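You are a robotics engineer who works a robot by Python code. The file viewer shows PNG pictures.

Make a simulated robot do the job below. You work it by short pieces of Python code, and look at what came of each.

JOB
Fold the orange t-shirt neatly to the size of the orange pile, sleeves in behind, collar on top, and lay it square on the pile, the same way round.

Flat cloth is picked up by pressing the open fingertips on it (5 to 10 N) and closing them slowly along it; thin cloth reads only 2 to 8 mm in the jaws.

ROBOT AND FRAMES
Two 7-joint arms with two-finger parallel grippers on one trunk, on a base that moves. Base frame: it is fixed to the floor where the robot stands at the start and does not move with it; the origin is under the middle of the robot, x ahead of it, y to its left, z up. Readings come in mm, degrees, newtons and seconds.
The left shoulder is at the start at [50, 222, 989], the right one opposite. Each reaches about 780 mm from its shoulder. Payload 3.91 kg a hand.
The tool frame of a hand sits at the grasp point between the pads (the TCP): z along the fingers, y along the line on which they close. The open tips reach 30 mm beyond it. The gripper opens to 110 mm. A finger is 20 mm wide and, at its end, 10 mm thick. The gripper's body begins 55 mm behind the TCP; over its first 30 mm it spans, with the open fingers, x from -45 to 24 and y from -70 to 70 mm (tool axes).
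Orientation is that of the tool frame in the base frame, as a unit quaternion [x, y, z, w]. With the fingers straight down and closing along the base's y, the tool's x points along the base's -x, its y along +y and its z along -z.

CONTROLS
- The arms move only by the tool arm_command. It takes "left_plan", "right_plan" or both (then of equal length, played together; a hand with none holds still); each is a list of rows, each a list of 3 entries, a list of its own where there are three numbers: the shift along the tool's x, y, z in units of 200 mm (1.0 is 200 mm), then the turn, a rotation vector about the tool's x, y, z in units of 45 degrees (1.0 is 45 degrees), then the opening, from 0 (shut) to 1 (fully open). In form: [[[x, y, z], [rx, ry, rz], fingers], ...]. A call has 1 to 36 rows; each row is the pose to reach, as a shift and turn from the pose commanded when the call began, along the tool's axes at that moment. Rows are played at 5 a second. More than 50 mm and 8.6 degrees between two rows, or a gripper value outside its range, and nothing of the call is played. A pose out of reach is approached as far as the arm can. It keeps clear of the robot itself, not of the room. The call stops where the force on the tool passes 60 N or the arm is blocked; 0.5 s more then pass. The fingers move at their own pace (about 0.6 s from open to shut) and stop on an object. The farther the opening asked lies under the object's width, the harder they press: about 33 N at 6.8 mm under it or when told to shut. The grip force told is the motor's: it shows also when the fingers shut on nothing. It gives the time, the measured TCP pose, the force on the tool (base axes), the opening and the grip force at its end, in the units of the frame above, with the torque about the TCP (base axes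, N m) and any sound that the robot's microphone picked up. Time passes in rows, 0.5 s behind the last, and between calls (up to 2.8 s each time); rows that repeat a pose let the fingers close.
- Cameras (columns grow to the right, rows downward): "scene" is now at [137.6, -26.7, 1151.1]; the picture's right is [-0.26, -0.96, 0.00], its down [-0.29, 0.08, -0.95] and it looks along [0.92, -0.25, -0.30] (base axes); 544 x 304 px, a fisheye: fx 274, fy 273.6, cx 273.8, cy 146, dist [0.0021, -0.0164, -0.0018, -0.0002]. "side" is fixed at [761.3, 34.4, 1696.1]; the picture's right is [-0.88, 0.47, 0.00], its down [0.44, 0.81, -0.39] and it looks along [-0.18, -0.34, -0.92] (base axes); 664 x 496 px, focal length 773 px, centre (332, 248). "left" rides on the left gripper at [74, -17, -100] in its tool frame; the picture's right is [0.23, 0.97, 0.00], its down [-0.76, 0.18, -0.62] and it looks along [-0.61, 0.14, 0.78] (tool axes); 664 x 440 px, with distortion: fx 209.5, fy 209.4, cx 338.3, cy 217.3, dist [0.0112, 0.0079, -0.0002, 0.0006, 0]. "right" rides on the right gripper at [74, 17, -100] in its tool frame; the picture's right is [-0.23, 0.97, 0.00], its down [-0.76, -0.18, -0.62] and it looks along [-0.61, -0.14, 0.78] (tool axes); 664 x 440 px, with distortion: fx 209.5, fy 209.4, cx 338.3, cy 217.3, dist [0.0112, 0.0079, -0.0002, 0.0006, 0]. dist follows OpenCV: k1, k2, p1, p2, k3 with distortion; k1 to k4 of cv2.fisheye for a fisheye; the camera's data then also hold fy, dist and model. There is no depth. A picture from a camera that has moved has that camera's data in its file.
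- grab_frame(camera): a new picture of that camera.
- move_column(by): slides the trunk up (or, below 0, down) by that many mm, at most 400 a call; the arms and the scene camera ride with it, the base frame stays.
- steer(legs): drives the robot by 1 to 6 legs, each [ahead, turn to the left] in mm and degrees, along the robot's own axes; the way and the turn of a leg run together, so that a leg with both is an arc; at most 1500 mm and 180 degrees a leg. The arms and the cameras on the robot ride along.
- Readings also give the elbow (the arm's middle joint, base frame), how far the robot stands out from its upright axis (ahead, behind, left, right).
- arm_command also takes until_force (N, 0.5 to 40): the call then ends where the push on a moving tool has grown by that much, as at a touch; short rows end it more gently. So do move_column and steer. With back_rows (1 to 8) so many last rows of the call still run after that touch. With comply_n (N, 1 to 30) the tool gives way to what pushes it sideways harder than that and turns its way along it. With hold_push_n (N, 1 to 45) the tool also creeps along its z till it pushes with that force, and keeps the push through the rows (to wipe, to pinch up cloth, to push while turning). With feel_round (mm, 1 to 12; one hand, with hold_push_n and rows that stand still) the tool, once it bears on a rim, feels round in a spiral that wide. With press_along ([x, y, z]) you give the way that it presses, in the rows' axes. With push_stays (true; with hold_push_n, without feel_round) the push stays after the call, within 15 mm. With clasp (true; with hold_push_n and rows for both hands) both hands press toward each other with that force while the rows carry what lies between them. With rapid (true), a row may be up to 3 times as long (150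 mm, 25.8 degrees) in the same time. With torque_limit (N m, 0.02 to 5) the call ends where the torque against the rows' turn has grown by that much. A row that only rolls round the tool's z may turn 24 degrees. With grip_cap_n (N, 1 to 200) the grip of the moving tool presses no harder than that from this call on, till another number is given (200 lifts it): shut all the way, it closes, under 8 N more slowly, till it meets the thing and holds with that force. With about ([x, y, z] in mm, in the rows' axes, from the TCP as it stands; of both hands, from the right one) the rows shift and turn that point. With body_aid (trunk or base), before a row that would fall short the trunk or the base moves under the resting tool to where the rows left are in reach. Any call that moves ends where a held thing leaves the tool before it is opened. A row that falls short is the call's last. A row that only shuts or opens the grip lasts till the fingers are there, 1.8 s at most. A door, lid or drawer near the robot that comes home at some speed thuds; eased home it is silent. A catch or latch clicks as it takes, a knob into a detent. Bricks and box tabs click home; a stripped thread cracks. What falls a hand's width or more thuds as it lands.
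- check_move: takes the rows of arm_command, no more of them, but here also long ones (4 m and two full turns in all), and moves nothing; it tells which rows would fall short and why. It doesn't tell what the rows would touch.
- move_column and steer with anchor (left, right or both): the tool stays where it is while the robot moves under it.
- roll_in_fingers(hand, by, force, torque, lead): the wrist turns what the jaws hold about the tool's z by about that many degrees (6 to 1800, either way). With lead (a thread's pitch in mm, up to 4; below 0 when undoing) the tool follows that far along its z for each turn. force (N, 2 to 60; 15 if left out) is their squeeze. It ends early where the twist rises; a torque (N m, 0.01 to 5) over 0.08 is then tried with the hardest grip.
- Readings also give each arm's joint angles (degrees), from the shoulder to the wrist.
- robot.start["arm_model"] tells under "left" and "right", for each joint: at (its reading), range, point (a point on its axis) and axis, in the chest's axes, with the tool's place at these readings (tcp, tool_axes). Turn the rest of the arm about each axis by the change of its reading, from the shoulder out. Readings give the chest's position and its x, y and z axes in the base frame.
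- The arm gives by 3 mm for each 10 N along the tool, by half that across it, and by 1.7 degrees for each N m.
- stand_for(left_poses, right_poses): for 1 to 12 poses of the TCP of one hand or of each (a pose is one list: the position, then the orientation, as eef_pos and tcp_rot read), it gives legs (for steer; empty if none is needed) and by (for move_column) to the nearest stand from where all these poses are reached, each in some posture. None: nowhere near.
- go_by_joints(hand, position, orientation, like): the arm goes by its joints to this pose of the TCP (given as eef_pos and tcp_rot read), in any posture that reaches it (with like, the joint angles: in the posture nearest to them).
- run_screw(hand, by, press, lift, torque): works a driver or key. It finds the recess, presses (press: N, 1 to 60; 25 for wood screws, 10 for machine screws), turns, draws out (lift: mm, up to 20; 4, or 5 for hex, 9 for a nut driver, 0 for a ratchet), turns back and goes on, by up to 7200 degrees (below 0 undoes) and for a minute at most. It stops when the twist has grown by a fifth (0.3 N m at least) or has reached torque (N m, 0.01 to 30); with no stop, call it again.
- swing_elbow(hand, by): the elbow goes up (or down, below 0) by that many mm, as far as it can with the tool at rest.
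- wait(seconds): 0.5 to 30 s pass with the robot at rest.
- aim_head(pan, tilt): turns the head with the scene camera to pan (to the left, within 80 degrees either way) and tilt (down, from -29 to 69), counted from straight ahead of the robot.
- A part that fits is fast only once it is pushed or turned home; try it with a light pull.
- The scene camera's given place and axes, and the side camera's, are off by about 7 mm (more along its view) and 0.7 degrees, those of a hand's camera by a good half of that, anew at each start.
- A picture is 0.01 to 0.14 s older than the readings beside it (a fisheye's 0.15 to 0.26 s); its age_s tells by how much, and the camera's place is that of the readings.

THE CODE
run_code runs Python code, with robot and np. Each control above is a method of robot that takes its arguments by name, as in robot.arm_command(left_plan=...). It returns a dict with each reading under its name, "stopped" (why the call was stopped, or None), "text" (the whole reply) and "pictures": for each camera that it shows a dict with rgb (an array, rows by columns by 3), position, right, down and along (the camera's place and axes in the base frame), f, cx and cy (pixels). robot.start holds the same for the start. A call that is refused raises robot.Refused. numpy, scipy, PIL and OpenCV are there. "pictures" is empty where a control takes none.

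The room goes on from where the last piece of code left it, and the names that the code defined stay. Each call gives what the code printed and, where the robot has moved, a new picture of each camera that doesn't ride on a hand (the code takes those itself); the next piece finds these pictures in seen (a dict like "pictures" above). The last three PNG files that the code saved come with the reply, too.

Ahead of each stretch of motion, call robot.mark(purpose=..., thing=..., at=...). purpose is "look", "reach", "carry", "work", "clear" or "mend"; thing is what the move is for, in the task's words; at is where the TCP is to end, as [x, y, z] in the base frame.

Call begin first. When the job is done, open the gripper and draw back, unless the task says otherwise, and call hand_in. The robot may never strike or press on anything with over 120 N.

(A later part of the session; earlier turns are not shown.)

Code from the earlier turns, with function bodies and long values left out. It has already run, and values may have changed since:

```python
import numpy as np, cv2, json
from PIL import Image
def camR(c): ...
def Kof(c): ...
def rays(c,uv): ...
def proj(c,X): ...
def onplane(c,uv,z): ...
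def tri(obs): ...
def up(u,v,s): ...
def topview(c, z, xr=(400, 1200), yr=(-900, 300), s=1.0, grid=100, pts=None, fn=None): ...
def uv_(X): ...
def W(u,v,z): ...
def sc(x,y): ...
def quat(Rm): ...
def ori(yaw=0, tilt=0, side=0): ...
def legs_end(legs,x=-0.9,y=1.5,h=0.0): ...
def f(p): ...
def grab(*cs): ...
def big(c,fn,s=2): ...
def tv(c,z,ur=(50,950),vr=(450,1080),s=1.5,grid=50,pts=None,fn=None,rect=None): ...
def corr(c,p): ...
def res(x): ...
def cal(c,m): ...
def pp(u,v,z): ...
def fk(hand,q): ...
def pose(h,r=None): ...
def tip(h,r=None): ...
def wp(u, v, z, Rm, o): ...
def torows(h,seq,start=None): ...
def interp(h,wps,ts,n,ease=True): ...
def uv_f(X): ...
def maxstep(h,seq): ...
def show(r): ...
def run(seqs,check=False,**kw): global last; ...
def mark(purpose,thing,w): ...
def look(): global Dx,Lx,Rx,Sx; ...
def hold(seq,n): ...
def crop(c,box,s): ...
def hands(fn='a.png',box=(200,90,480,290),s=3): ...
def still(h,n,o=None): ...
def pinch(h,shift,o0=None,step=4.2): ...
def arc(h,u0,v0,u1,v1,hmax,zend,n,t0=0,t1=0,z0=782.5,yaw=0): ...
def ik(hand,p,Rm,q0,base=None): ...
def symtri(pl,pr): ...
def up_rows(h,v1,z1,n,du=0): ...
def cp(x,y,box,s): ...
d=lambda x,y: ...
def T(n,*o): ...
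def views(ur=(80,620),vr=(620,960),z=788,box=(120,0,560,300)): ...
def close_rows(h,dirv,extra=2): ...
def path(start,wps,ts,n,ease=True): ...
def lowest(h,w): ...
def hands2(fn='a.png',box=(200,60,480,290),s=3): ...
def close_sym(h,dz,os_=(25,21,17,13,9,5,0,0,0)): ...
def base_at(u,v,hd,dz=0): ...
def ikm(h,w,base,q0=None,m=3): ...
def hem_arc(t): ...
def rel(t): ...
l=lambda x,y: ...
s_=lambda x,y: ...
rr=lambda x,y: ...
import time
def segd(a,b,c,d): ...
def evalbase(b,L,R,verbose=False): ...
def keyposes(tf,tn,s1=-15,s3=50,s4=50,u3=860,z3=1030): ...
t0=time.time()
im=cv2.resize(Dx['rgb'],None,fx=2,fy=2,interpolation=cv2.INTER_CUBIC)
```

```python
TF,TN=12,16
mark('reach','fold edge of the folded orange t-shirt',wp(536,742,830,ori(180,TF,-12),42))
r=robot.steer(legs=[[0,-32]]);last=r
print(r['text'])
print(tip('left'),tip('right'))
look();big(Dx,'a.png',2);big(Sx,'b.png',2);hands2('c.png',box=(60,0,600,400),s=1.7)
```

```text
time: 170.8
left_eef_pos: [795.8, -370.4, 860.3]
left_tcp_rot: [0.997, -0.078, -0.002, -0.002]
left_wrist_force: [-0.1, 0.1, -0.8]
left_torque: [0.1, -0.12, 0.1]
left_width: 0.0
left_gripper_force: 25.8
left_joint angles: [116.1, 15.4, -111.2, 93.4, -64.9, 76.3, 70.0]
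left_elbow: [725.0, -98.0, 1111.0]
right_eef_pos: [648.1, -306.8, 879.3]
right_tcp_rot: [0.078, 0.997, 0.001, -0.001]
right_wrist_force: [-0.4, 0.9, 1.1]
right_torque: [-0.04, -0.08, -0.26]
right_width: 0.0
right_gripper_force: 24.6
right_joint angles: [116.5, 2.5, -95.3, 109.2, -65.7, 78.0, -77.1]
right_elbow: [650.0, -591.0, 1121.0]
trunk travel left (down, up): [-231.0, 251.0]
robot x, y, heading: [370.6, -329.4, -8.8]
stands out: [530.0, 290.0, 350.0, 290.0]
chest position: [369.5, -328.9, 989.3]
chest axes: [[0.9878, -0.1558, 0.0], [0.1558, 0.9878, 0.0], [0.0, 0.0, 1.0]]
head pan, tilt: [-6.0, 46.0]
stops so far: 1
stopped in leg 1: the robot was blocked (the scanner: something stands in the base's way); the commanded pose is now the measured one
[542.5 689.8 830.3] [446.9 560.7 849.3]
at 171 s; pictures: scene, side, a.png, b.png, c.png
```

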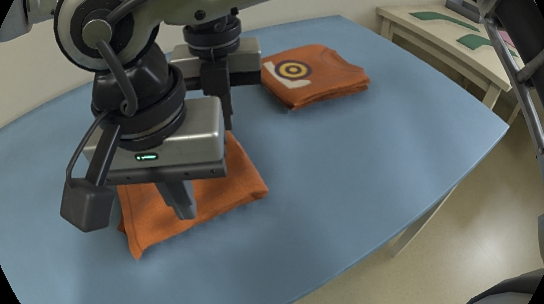

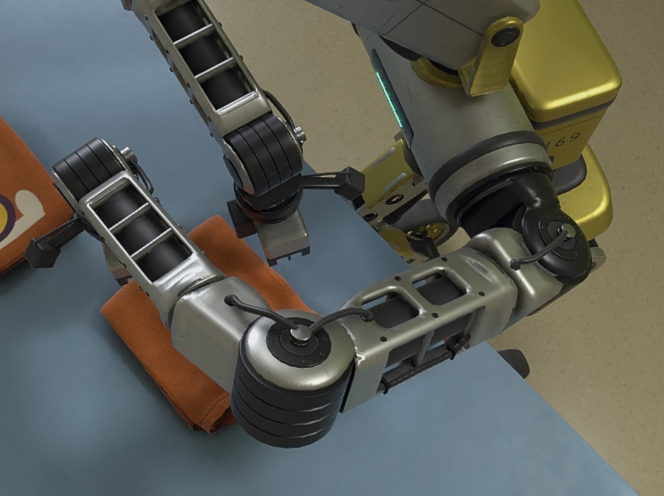

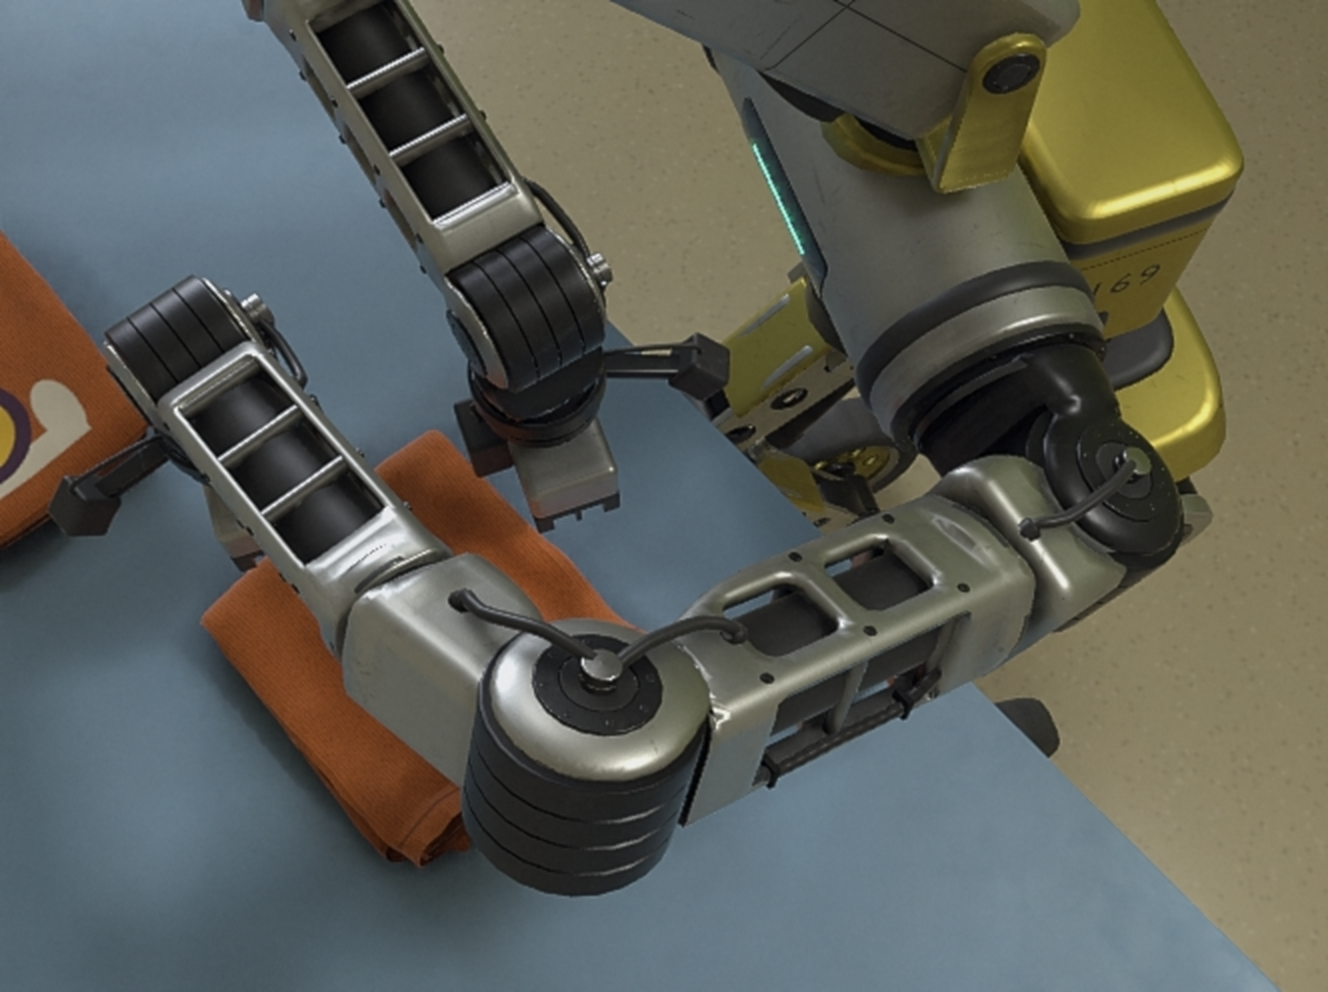

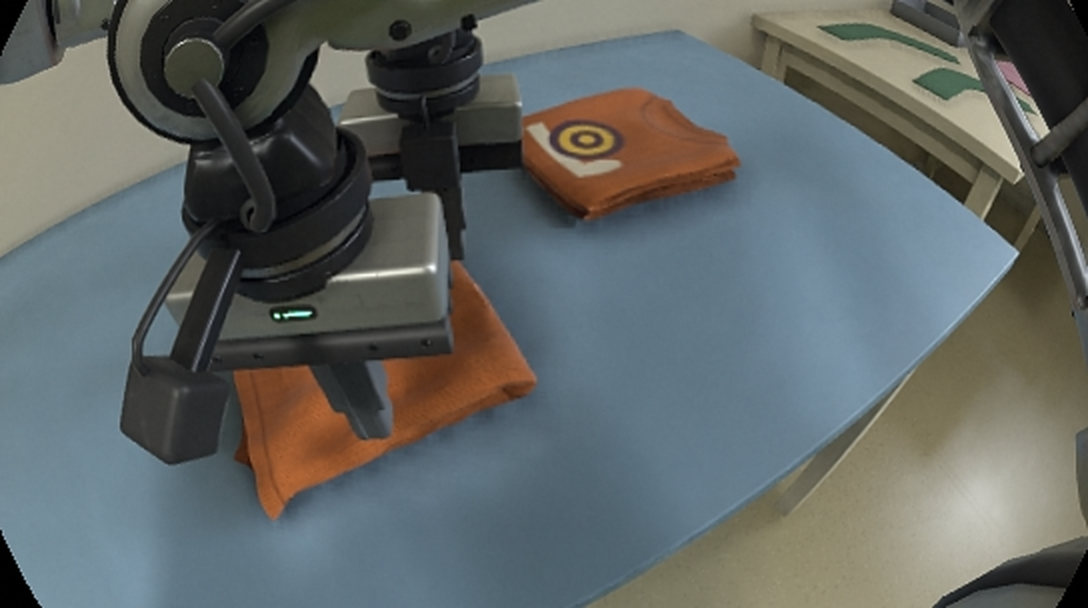

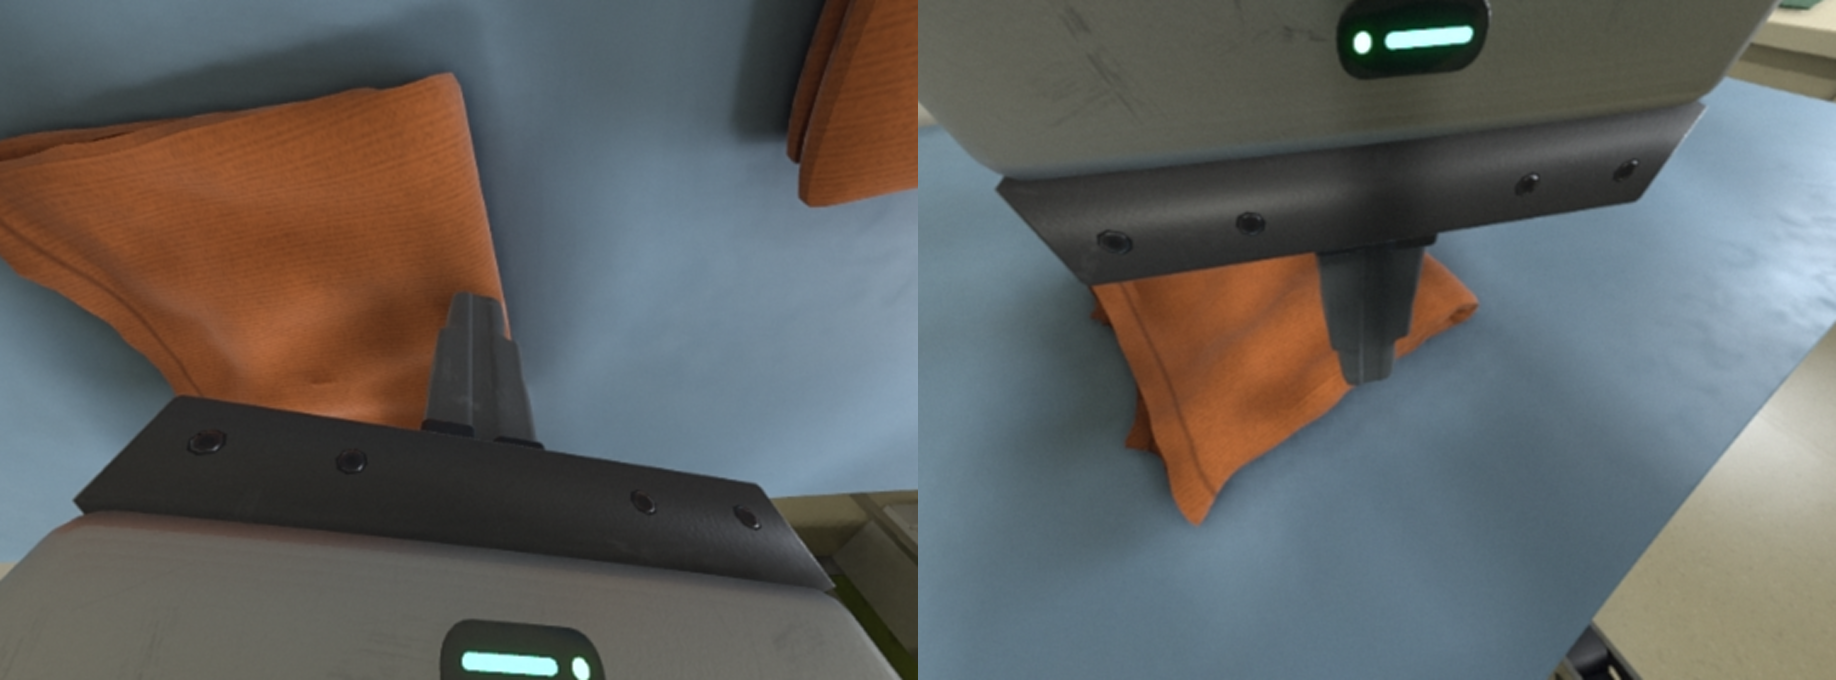

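```python
def keyposes(tf,tn,s1=-12,s3=70,s4=58,u3=835,z3=1000):
    L=[wp(536,742,830,ori(180,tf,s1),42),wp(536,742,789,ori(180,tf,s1),42),wp(540,750,950,ori(180,tf,5),0),wp(640,800,1040,ori(180,tf,35),0),wp(u3,865,z3,ori(180,tf,s3),0),wp(780,865,920,ori(180,tf,(s3+s4)/2),0),wp(692,865,835,ori(180,tf,s4),0),wp(650,865,860,ori(180,tf,s4),24)]
    R=[wp(540,606,830,ori(0,tn,s1),42),wp(540,606,789,ori(0,tn,s1),42),wp(540,614,950,ori(0,tn,5),0),wp(640,664,1040,ori(0,tn,35),0),wp(u3,729,z3,ori(0,tn,s3),0),wp(780,729,920,ori(0,tn,(s3+s4)/2),0),wp(692,729,835,ori(0,tn,s4),0),wp(650,729,860,ori(0,tn,s4),24)]
    return L,R
for tf,tn,s3,u3 in ((18,20,70,835),(22,24,70,840),(15,18,80,830)):
    L,R=keyposes(tf,tn,s3=s3,u3=u3)
    print((tf,tn,s3,u3),evalbase(base_at(405.4,284.5,-22.2),L,R))
    try: print(robot.check_move(left_plan=torows('left',L),right_plan=torows('right',R))['text'])
    except Exception as e: print(e)
```

```text
(18, 20, 70, 835) ([0.0, 0.0, 0.0, 0.0, 0.0, 0.0, 0.0, 0.0], [0.0, 0.0, 0.0, 0.0, 0.0, 0.0, 0.0, 0.0], [136, 136, 136, 135, 126, 134, 136, 136])
every row is in reach
(22, 24, 70, 840) ([0.0, 0.0, 0.0, 0.0, 0.0, 0.0, 0.0, 0.0], [0.0, 0.0, 0.0, 0.0, 0.0, 0.0, 0.0, 0.0], [132, 132, 132, 132, 129, 132, 132, 132])
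every row is in reach
(15, 18, 80, 830) ([0.0, 0.0, 0.0, 0.0, 0.0, 0.0, 0.0, 0.0], [0.0, 0.0, 0.0, 0.0, 0.0, 0.0, 0.0, 0.0], [141, 141, 141, 140, 132, 137, 140, 140])
every row is in reach
at 171 s; pictures: scene, side
```

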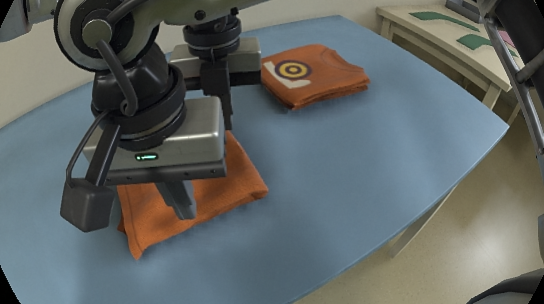

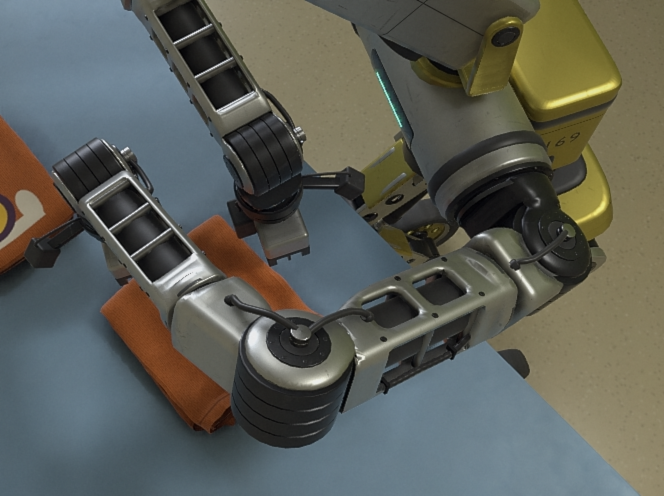

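```python
for tf,tn,s3 in ((18,20,55),(18,20,65),(18,20,75),(14,17,65),(14,17,75)):
  for z3 in (1000,1030):
    res=[]
    for u3 in (830,845,860,875):
        L,R=keyposes(tf,tn,s3=s3,u3=u3,z3=z3)
        t=robot.check_move(left_plan=torows('left',L),right_plan=torows('right',R))['text']
        res.append('ok' if t.startswith('every') else 'NO')
        if not t.startswith('every'): lastt=t;break
    print(tf,tn,s3,z3,res)
print(lastt)
a=tv(Lx,795,ur=(440,720),vr=(560,820),s=3,grid=20)
b=tv(Rx,792,ur=(320,600),vr=(540,800),s=3,grid=20)
Image.fromarray(np.hstack([a,b])).save('a.png')
```

```text
18 20 55 1000 ['NO']
18 20 55 1030 ['NO']
18 20 65 1000 ['ok', 'ok', 'NO']
18 20 65 1030 ['ok', 'NO']
18 20 75 1000 ['ok', 'ok', 'ok', 'NO']
18 20 75 1030 ['ok', 'ok', 'NO']
14 17 65 1000 ['ok', 'NO']
14 17 65 1030 ['NO']
14 17 75 1000 ['ok', 'ok', 'NO']
14 17 75 1030 ['ok', 'ok', 'NO']
left hand would fall short: row 5 (row 5: the arm is stretched; short by 15.0 mm and 3.0 degrees; another posture of the arm reaches the last pose; with body_aid the robot looks for a place from which the rows are in reach)
at 171 s; pictures: scene, side, a.png
```

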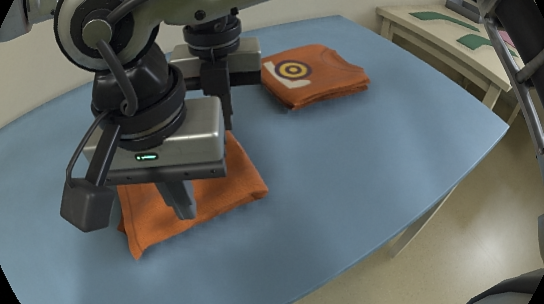

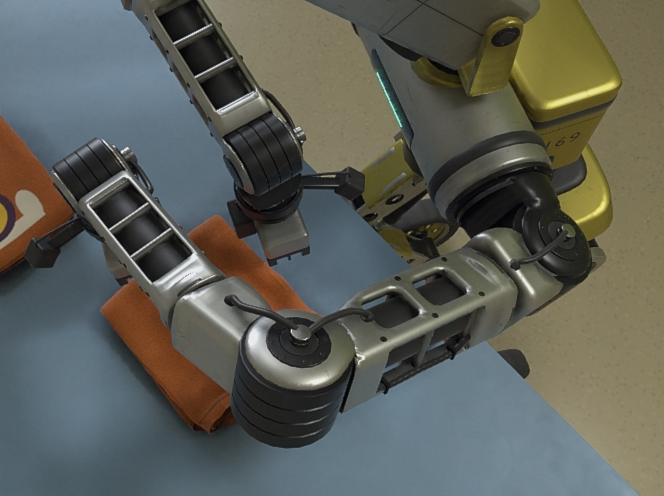

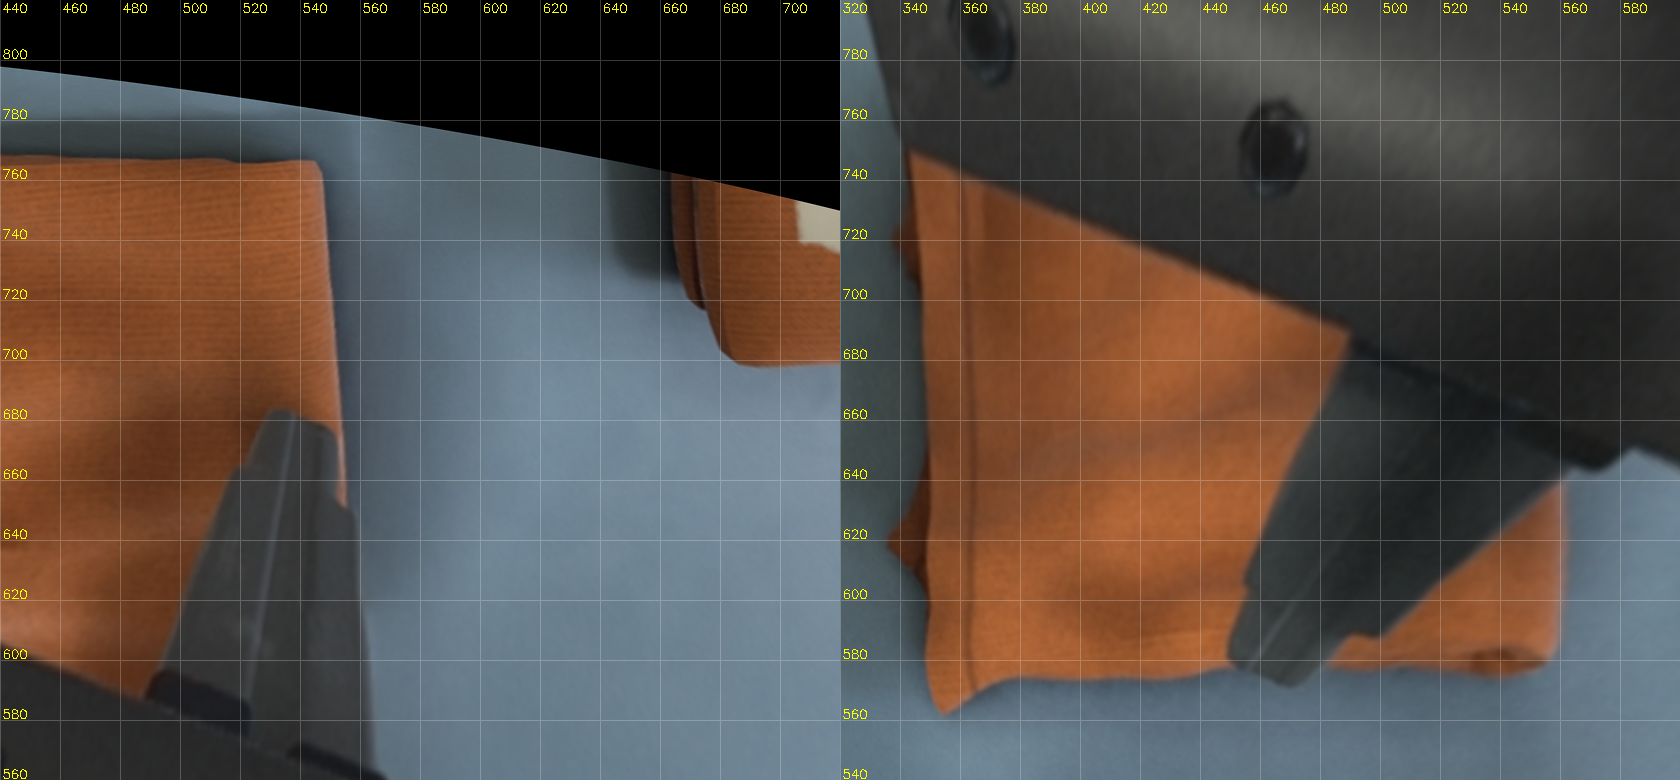

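```python
TF,TN=17,19
GL,GR=ori(180,TF,-12),ori(0,TN,-12)
wl=wp(534,743,822,GL,42);wr=wp(540,606,822,GR,42)
sl=interp('left',[wl],[1],7);sr=interp('right',[wp(505,588,842,ori(-10,11,-7),26),wr],[.55,1],7)
print(maxstep('left',sl),maxstep('right',sr))
mark('reach','fold edge of the folded orange t-shirt',wp(534,744,790,GL,42))
run({'left':sl,'right':sr})
look();hands2('a.png',box=(180,40,500,300),s=2.8)
a=tv(Lx,794,ur=(460,620),vr=(660,820),s=5,grid=20)
b=tv(Rx,794,ur=(460,620),vr=(540,700),s=5,grid=20)
Image.fromarray(np.hstack([a,b])).save('b.png')
```

```text
(np.float64(8.24456729863954), np.float64(5.2564711480328805)) (np.float64(20.190014286212133), np.float64(5.581285790816837))
t 172.6 stopped None
left tip [534.4 743.  822.3] F [-1.5, 2.0, -1.8] w 42.0 g 0.1 q [120.2, 5.1, -120.9, 88.4, -73.6, 79.4, 93.2] elbow [ 308.4  661.  1130. ]
right tip [539.7 606.3 821.7] F [-0.1, 0.3, 2.2] w 42.0 g 0.0 q [109.7, 30.0, -101.0, 127.8, -93.5, 63.1, -99.8] elbow [ 847.2  431.6 1076. ]
left joints allow a turn about the tool's z of [260.0, -90.0]
right joints allow a turn about the tool's z of [150.0, -70.0]
stops so far 1
at 173 s; pictures: scene, side, a.png, b.png
```

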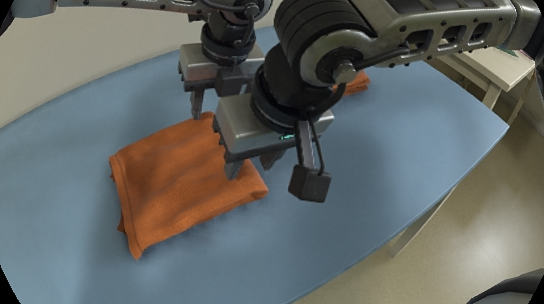

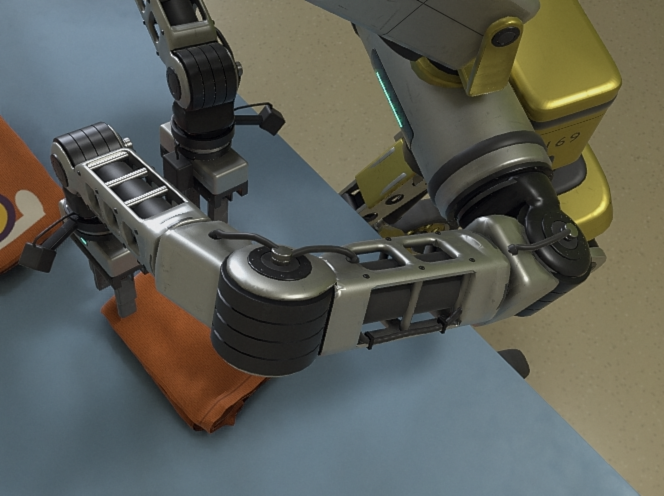

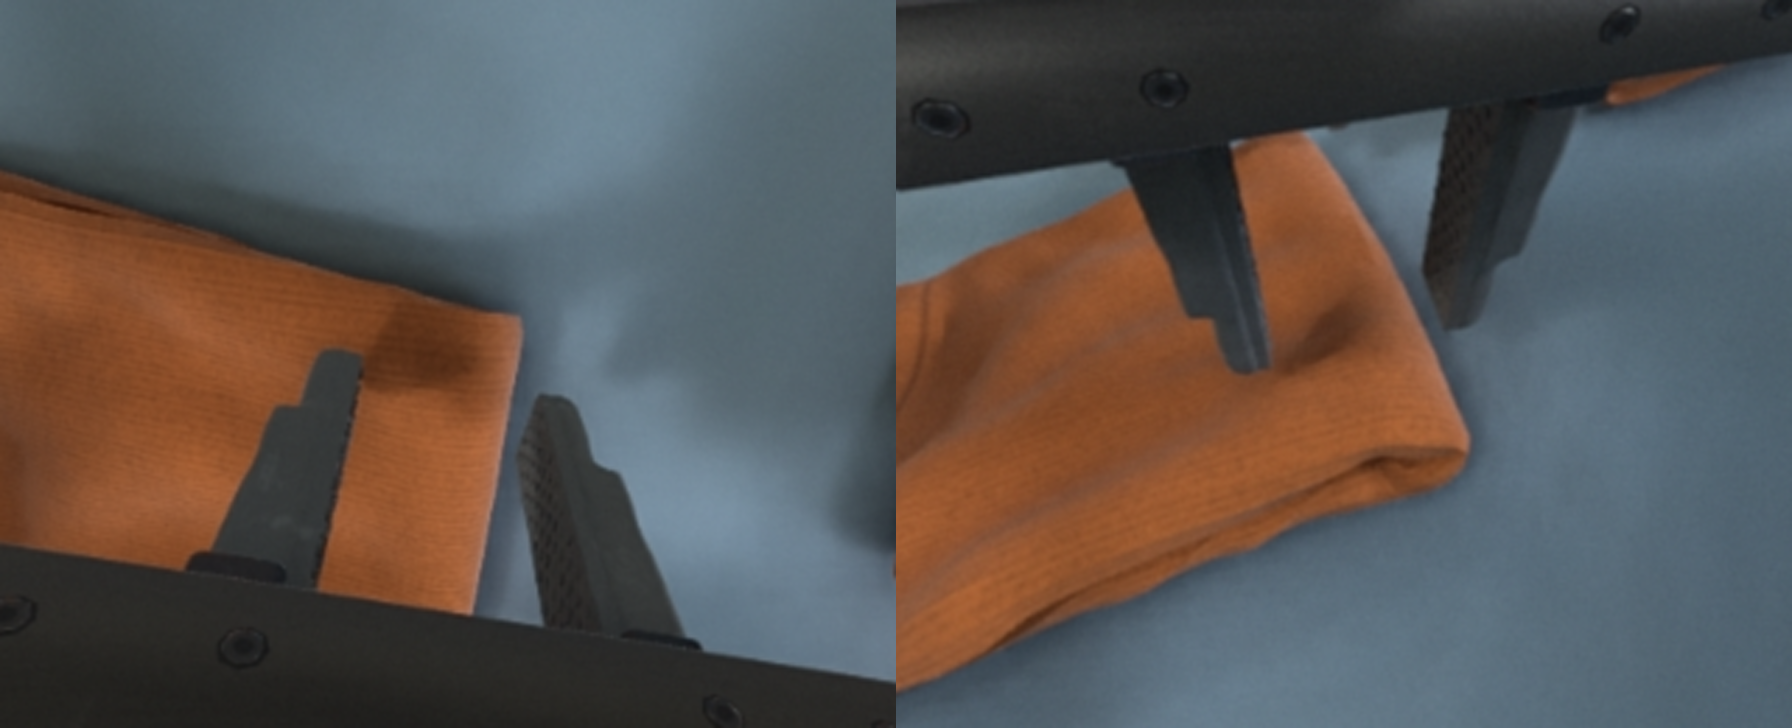

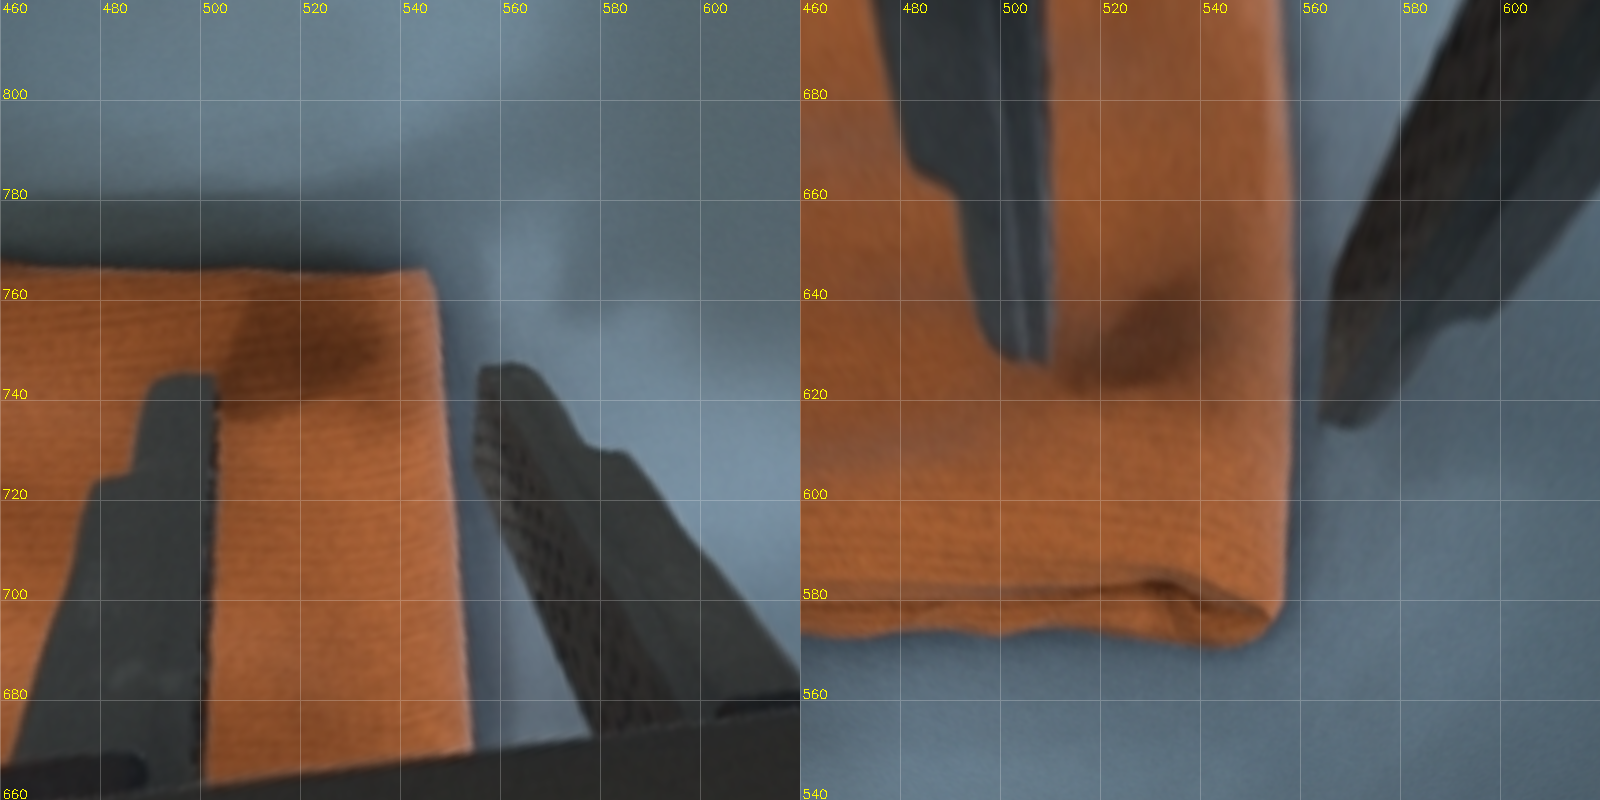

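```python
wl=wp(533.5,743,790,GL,42);wr=wp(542.5,606,790.2,GR,42)
sl=interp('left',[wl],[1],5)+[wl];sr=interp('right',[wr],[1],5)+[wr]
run({'left':sl,'right':sr})
look();hands2('a.png',box=(220,70,460,270),s=3.6)
```

```text
t 174.0 stopped None
left tip [533.1 742.8 789.9] F [-1.3, 0.8, -0.1] w 42.0 g 0.0 q [117.1, 4.4, -122.9, 89.2, -76.3, 76.4, 95.5] elbow [ 313.9  666.9 1115. ]
right tip [542.4 605.4 790.8] F [-0.6, -0.1, 3.6] w 42.0 g 0.2 q [107.0, 29.8, -105.2, 128.6, -99.7, 60.3, -97.7] elbow [ 848.2  435.5 1062. ]
left joints allow a turn about the tool's z of [260.0, -90.0]
right joints allow a turn about the tool's z of [150.0, -70.0]
stops so far 1
at 175 s; pictures: scene, side, a.png
```

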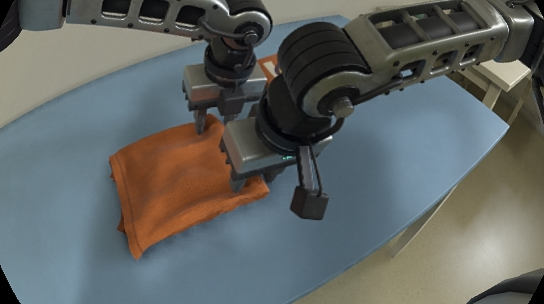

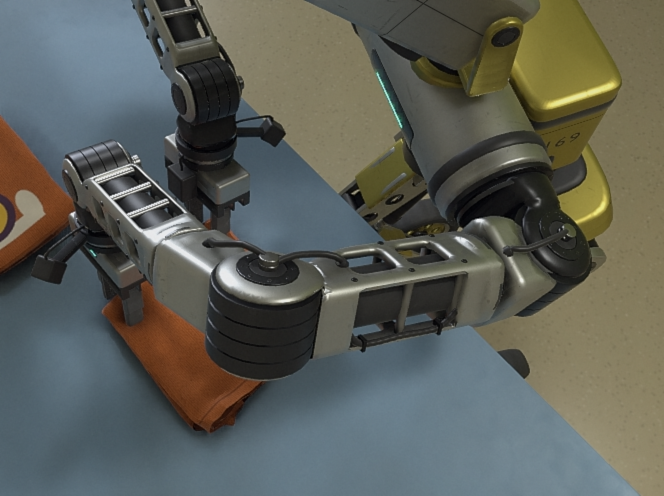

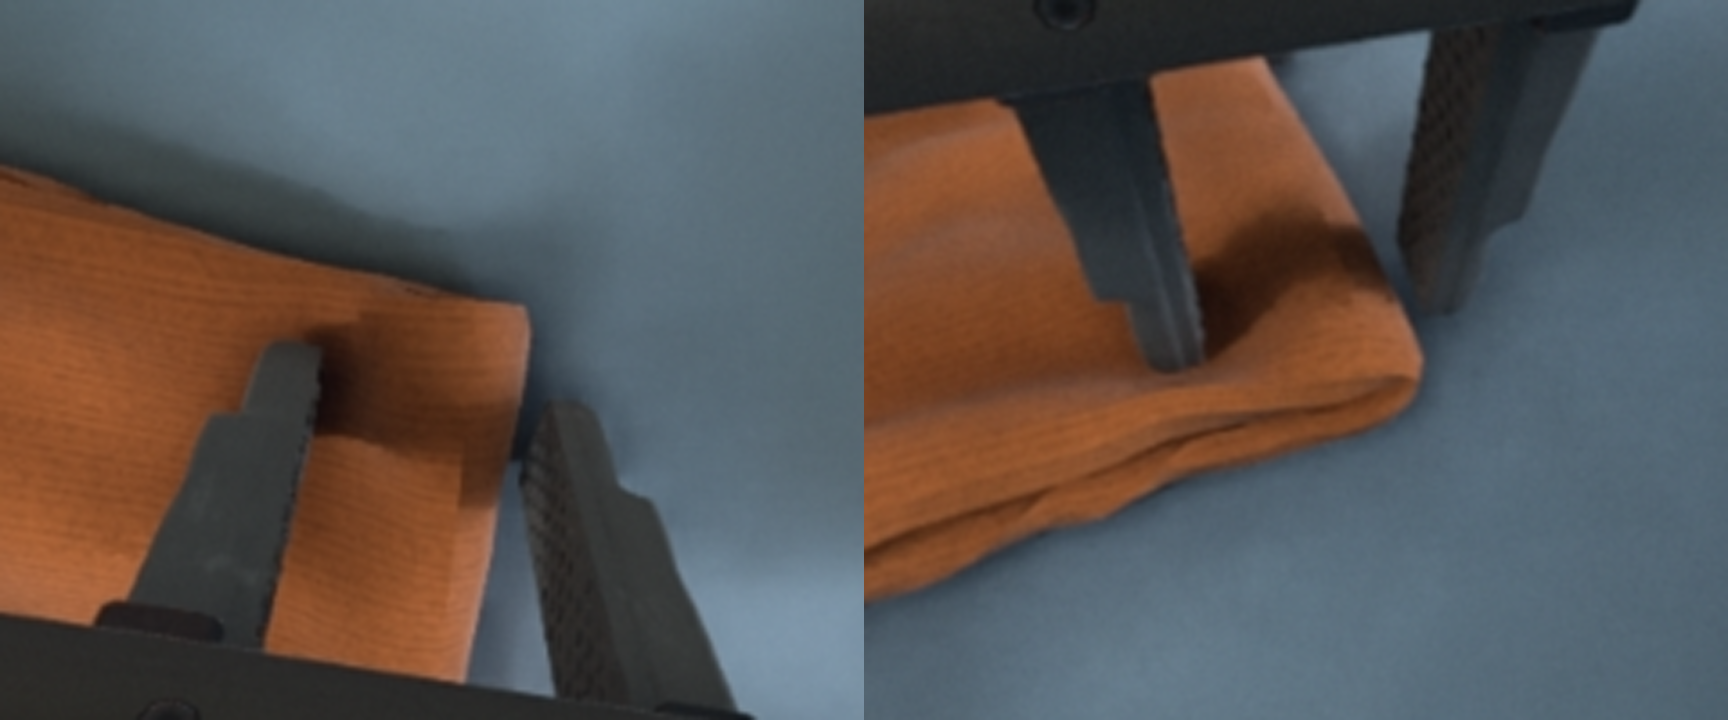

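```python
def edge_close(h,Rm,u0,v0,z0):
    out=[]
    for i,o in enumerate((38,34,30,26,22,18,14,9,4,0,0)):
        s=min((42-o)/2,15)
        low=min(.208*(42-o)+.7,3.2)
        out.append(wp(u0-s*.978-.15*max(0,i-7),v0,z0+s*.208-low+.3*max(0,i-7),Rm,o))
    return out
sl=edge_close('left',GL,533.5,743,790);sr=edge_close('right',GR,542.5,606,790.2)
run({'left':sl,'right':sr})
look();hands2('a.png',box=(220,70,460,270),s=3.6)
```

```text
t 185.2 stopped None
left tip [518.8 742.6 791.3] F [-1.6, -0.9, 2.1] w 7.7 g 24.2 q [118.0, 6.7, -123.3, 91.9, -76.4, 76.3, 96.0] elbow [ 302.2  669.6 1119. ]
right tip [528.1 606.  791.7] F [0.4, -2.0, 5.4] w 7.0 g 17.7 q [106.6, 27.1, -104.4, 127.9, -100.0, 60.5, -95.6] elbow [ 838.3  446.  1062. ]
left joints allow a turn about the tool's z of [270.0, -80.0]
right joints allow a turn about the tool's z of [150.0, -80.0]
stops so far 1
at 185 s; pictures: scene, side, a.png
```

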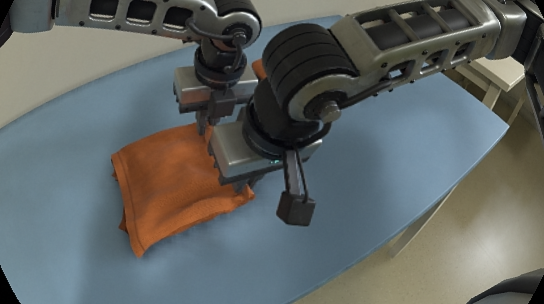

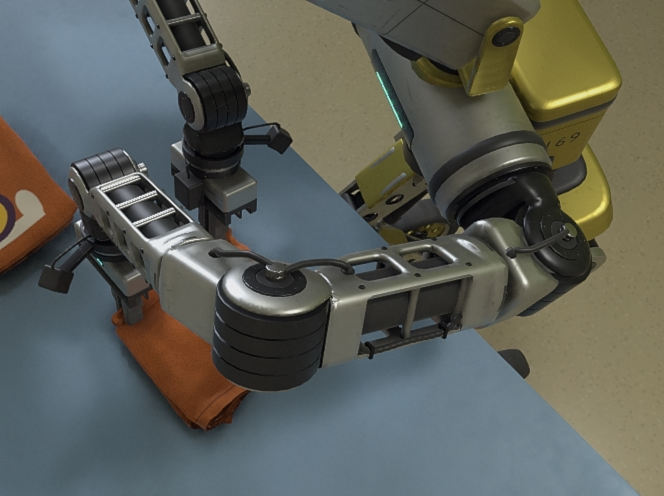

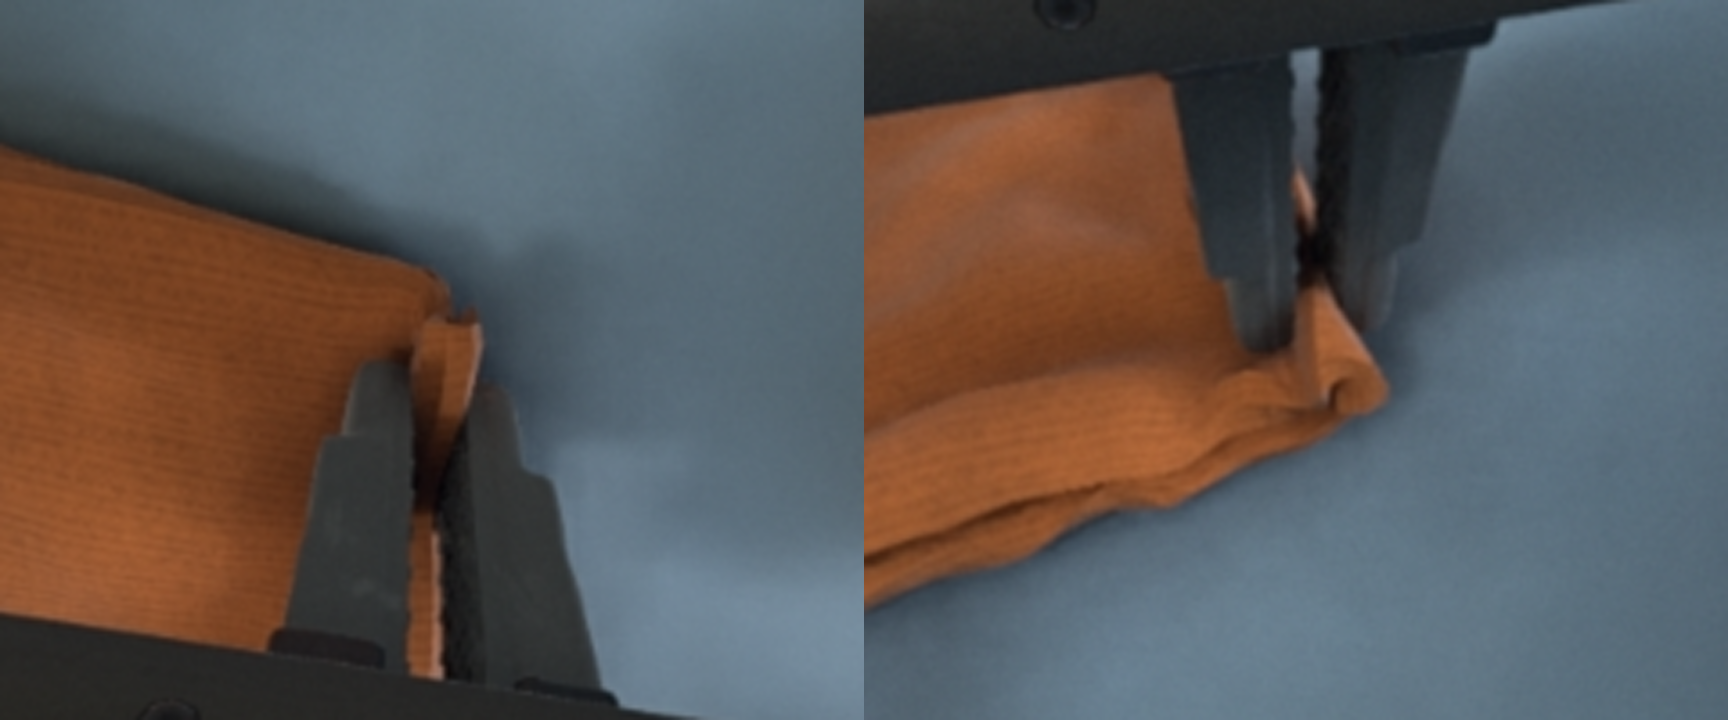

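```python
def both(u,vc,z,s,o=0,du=0,dz=0,half=68.5):
    # du,dz: far hand minus near hand
    return wp(u+du/2,vc+half,z+dz/2,ori(180,TF,s),o),wp(u-du/2,vc-half,z-dz/2,ori(0,TN,s),o)
def go2(keys,ts,n,check=False,ease=True,extra=0,**kw):
    sl=interp('left',[k[0] for k in keys],ts,n,ease);sr=interp('right',[k[1] for k in keys],ts,n,ease)
    sl+=[sl[-1]]*extra;sr+=[sr[-1]]*extra
    return run({'left':sl,'right':sr},check=check,**kw)
K=[both(522,674.5,840,-22,du=-8,dz=-2),both(524,680,930,-10,du=-4,dz=-4),both(545,705,1040,20,du=0,dz=-4)]
go2(K,[.22,.55,1],16,check=True)
mark('carry','folded orange t-shirt',both(835,797,1010,72)[0])
go2(K,[.22,.55,1],16)
look();Image.fromarray(np.hstack([Lx['rgb'],Rx['rgb'][::-1,::-1]])).resize((1992,660),Image.LANCZOS).save('a.png');big(Sx,'b.png',2);big(Dx,'c.png',2)
```

```text
left 16 [22.4  5.2]
right 16 [22.9  5.2]
every row is in reach
t 188.9 stopped None
left tip [ 544.1  773.9 1037.4] F [-2.1, 0.7, -0.7] w 7.1 g 23.1 q [133.7, 24.9, -104.6, 84.9, -65.3, 76.4, 83.6] elbow [ 195.6  644.3 1178. ]
right tip [ 545.3  636.6 1041.1] F [-0.3, -0.4, 2.3] w 6.4 g 16.4 q [136.9, 7.9, -90.7, 92.8, -69.2, 101.3, -123.0] elbow [ 726.   427.2 1207. ]
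left joints allow a turn about the tool's z of [260.0, -110.0]
right joints allow a turn about the tool's z of [60.0, -50.0]
stops so far 1
at 190 s; pictures: scene, side, a.png, b.png, c.png
```

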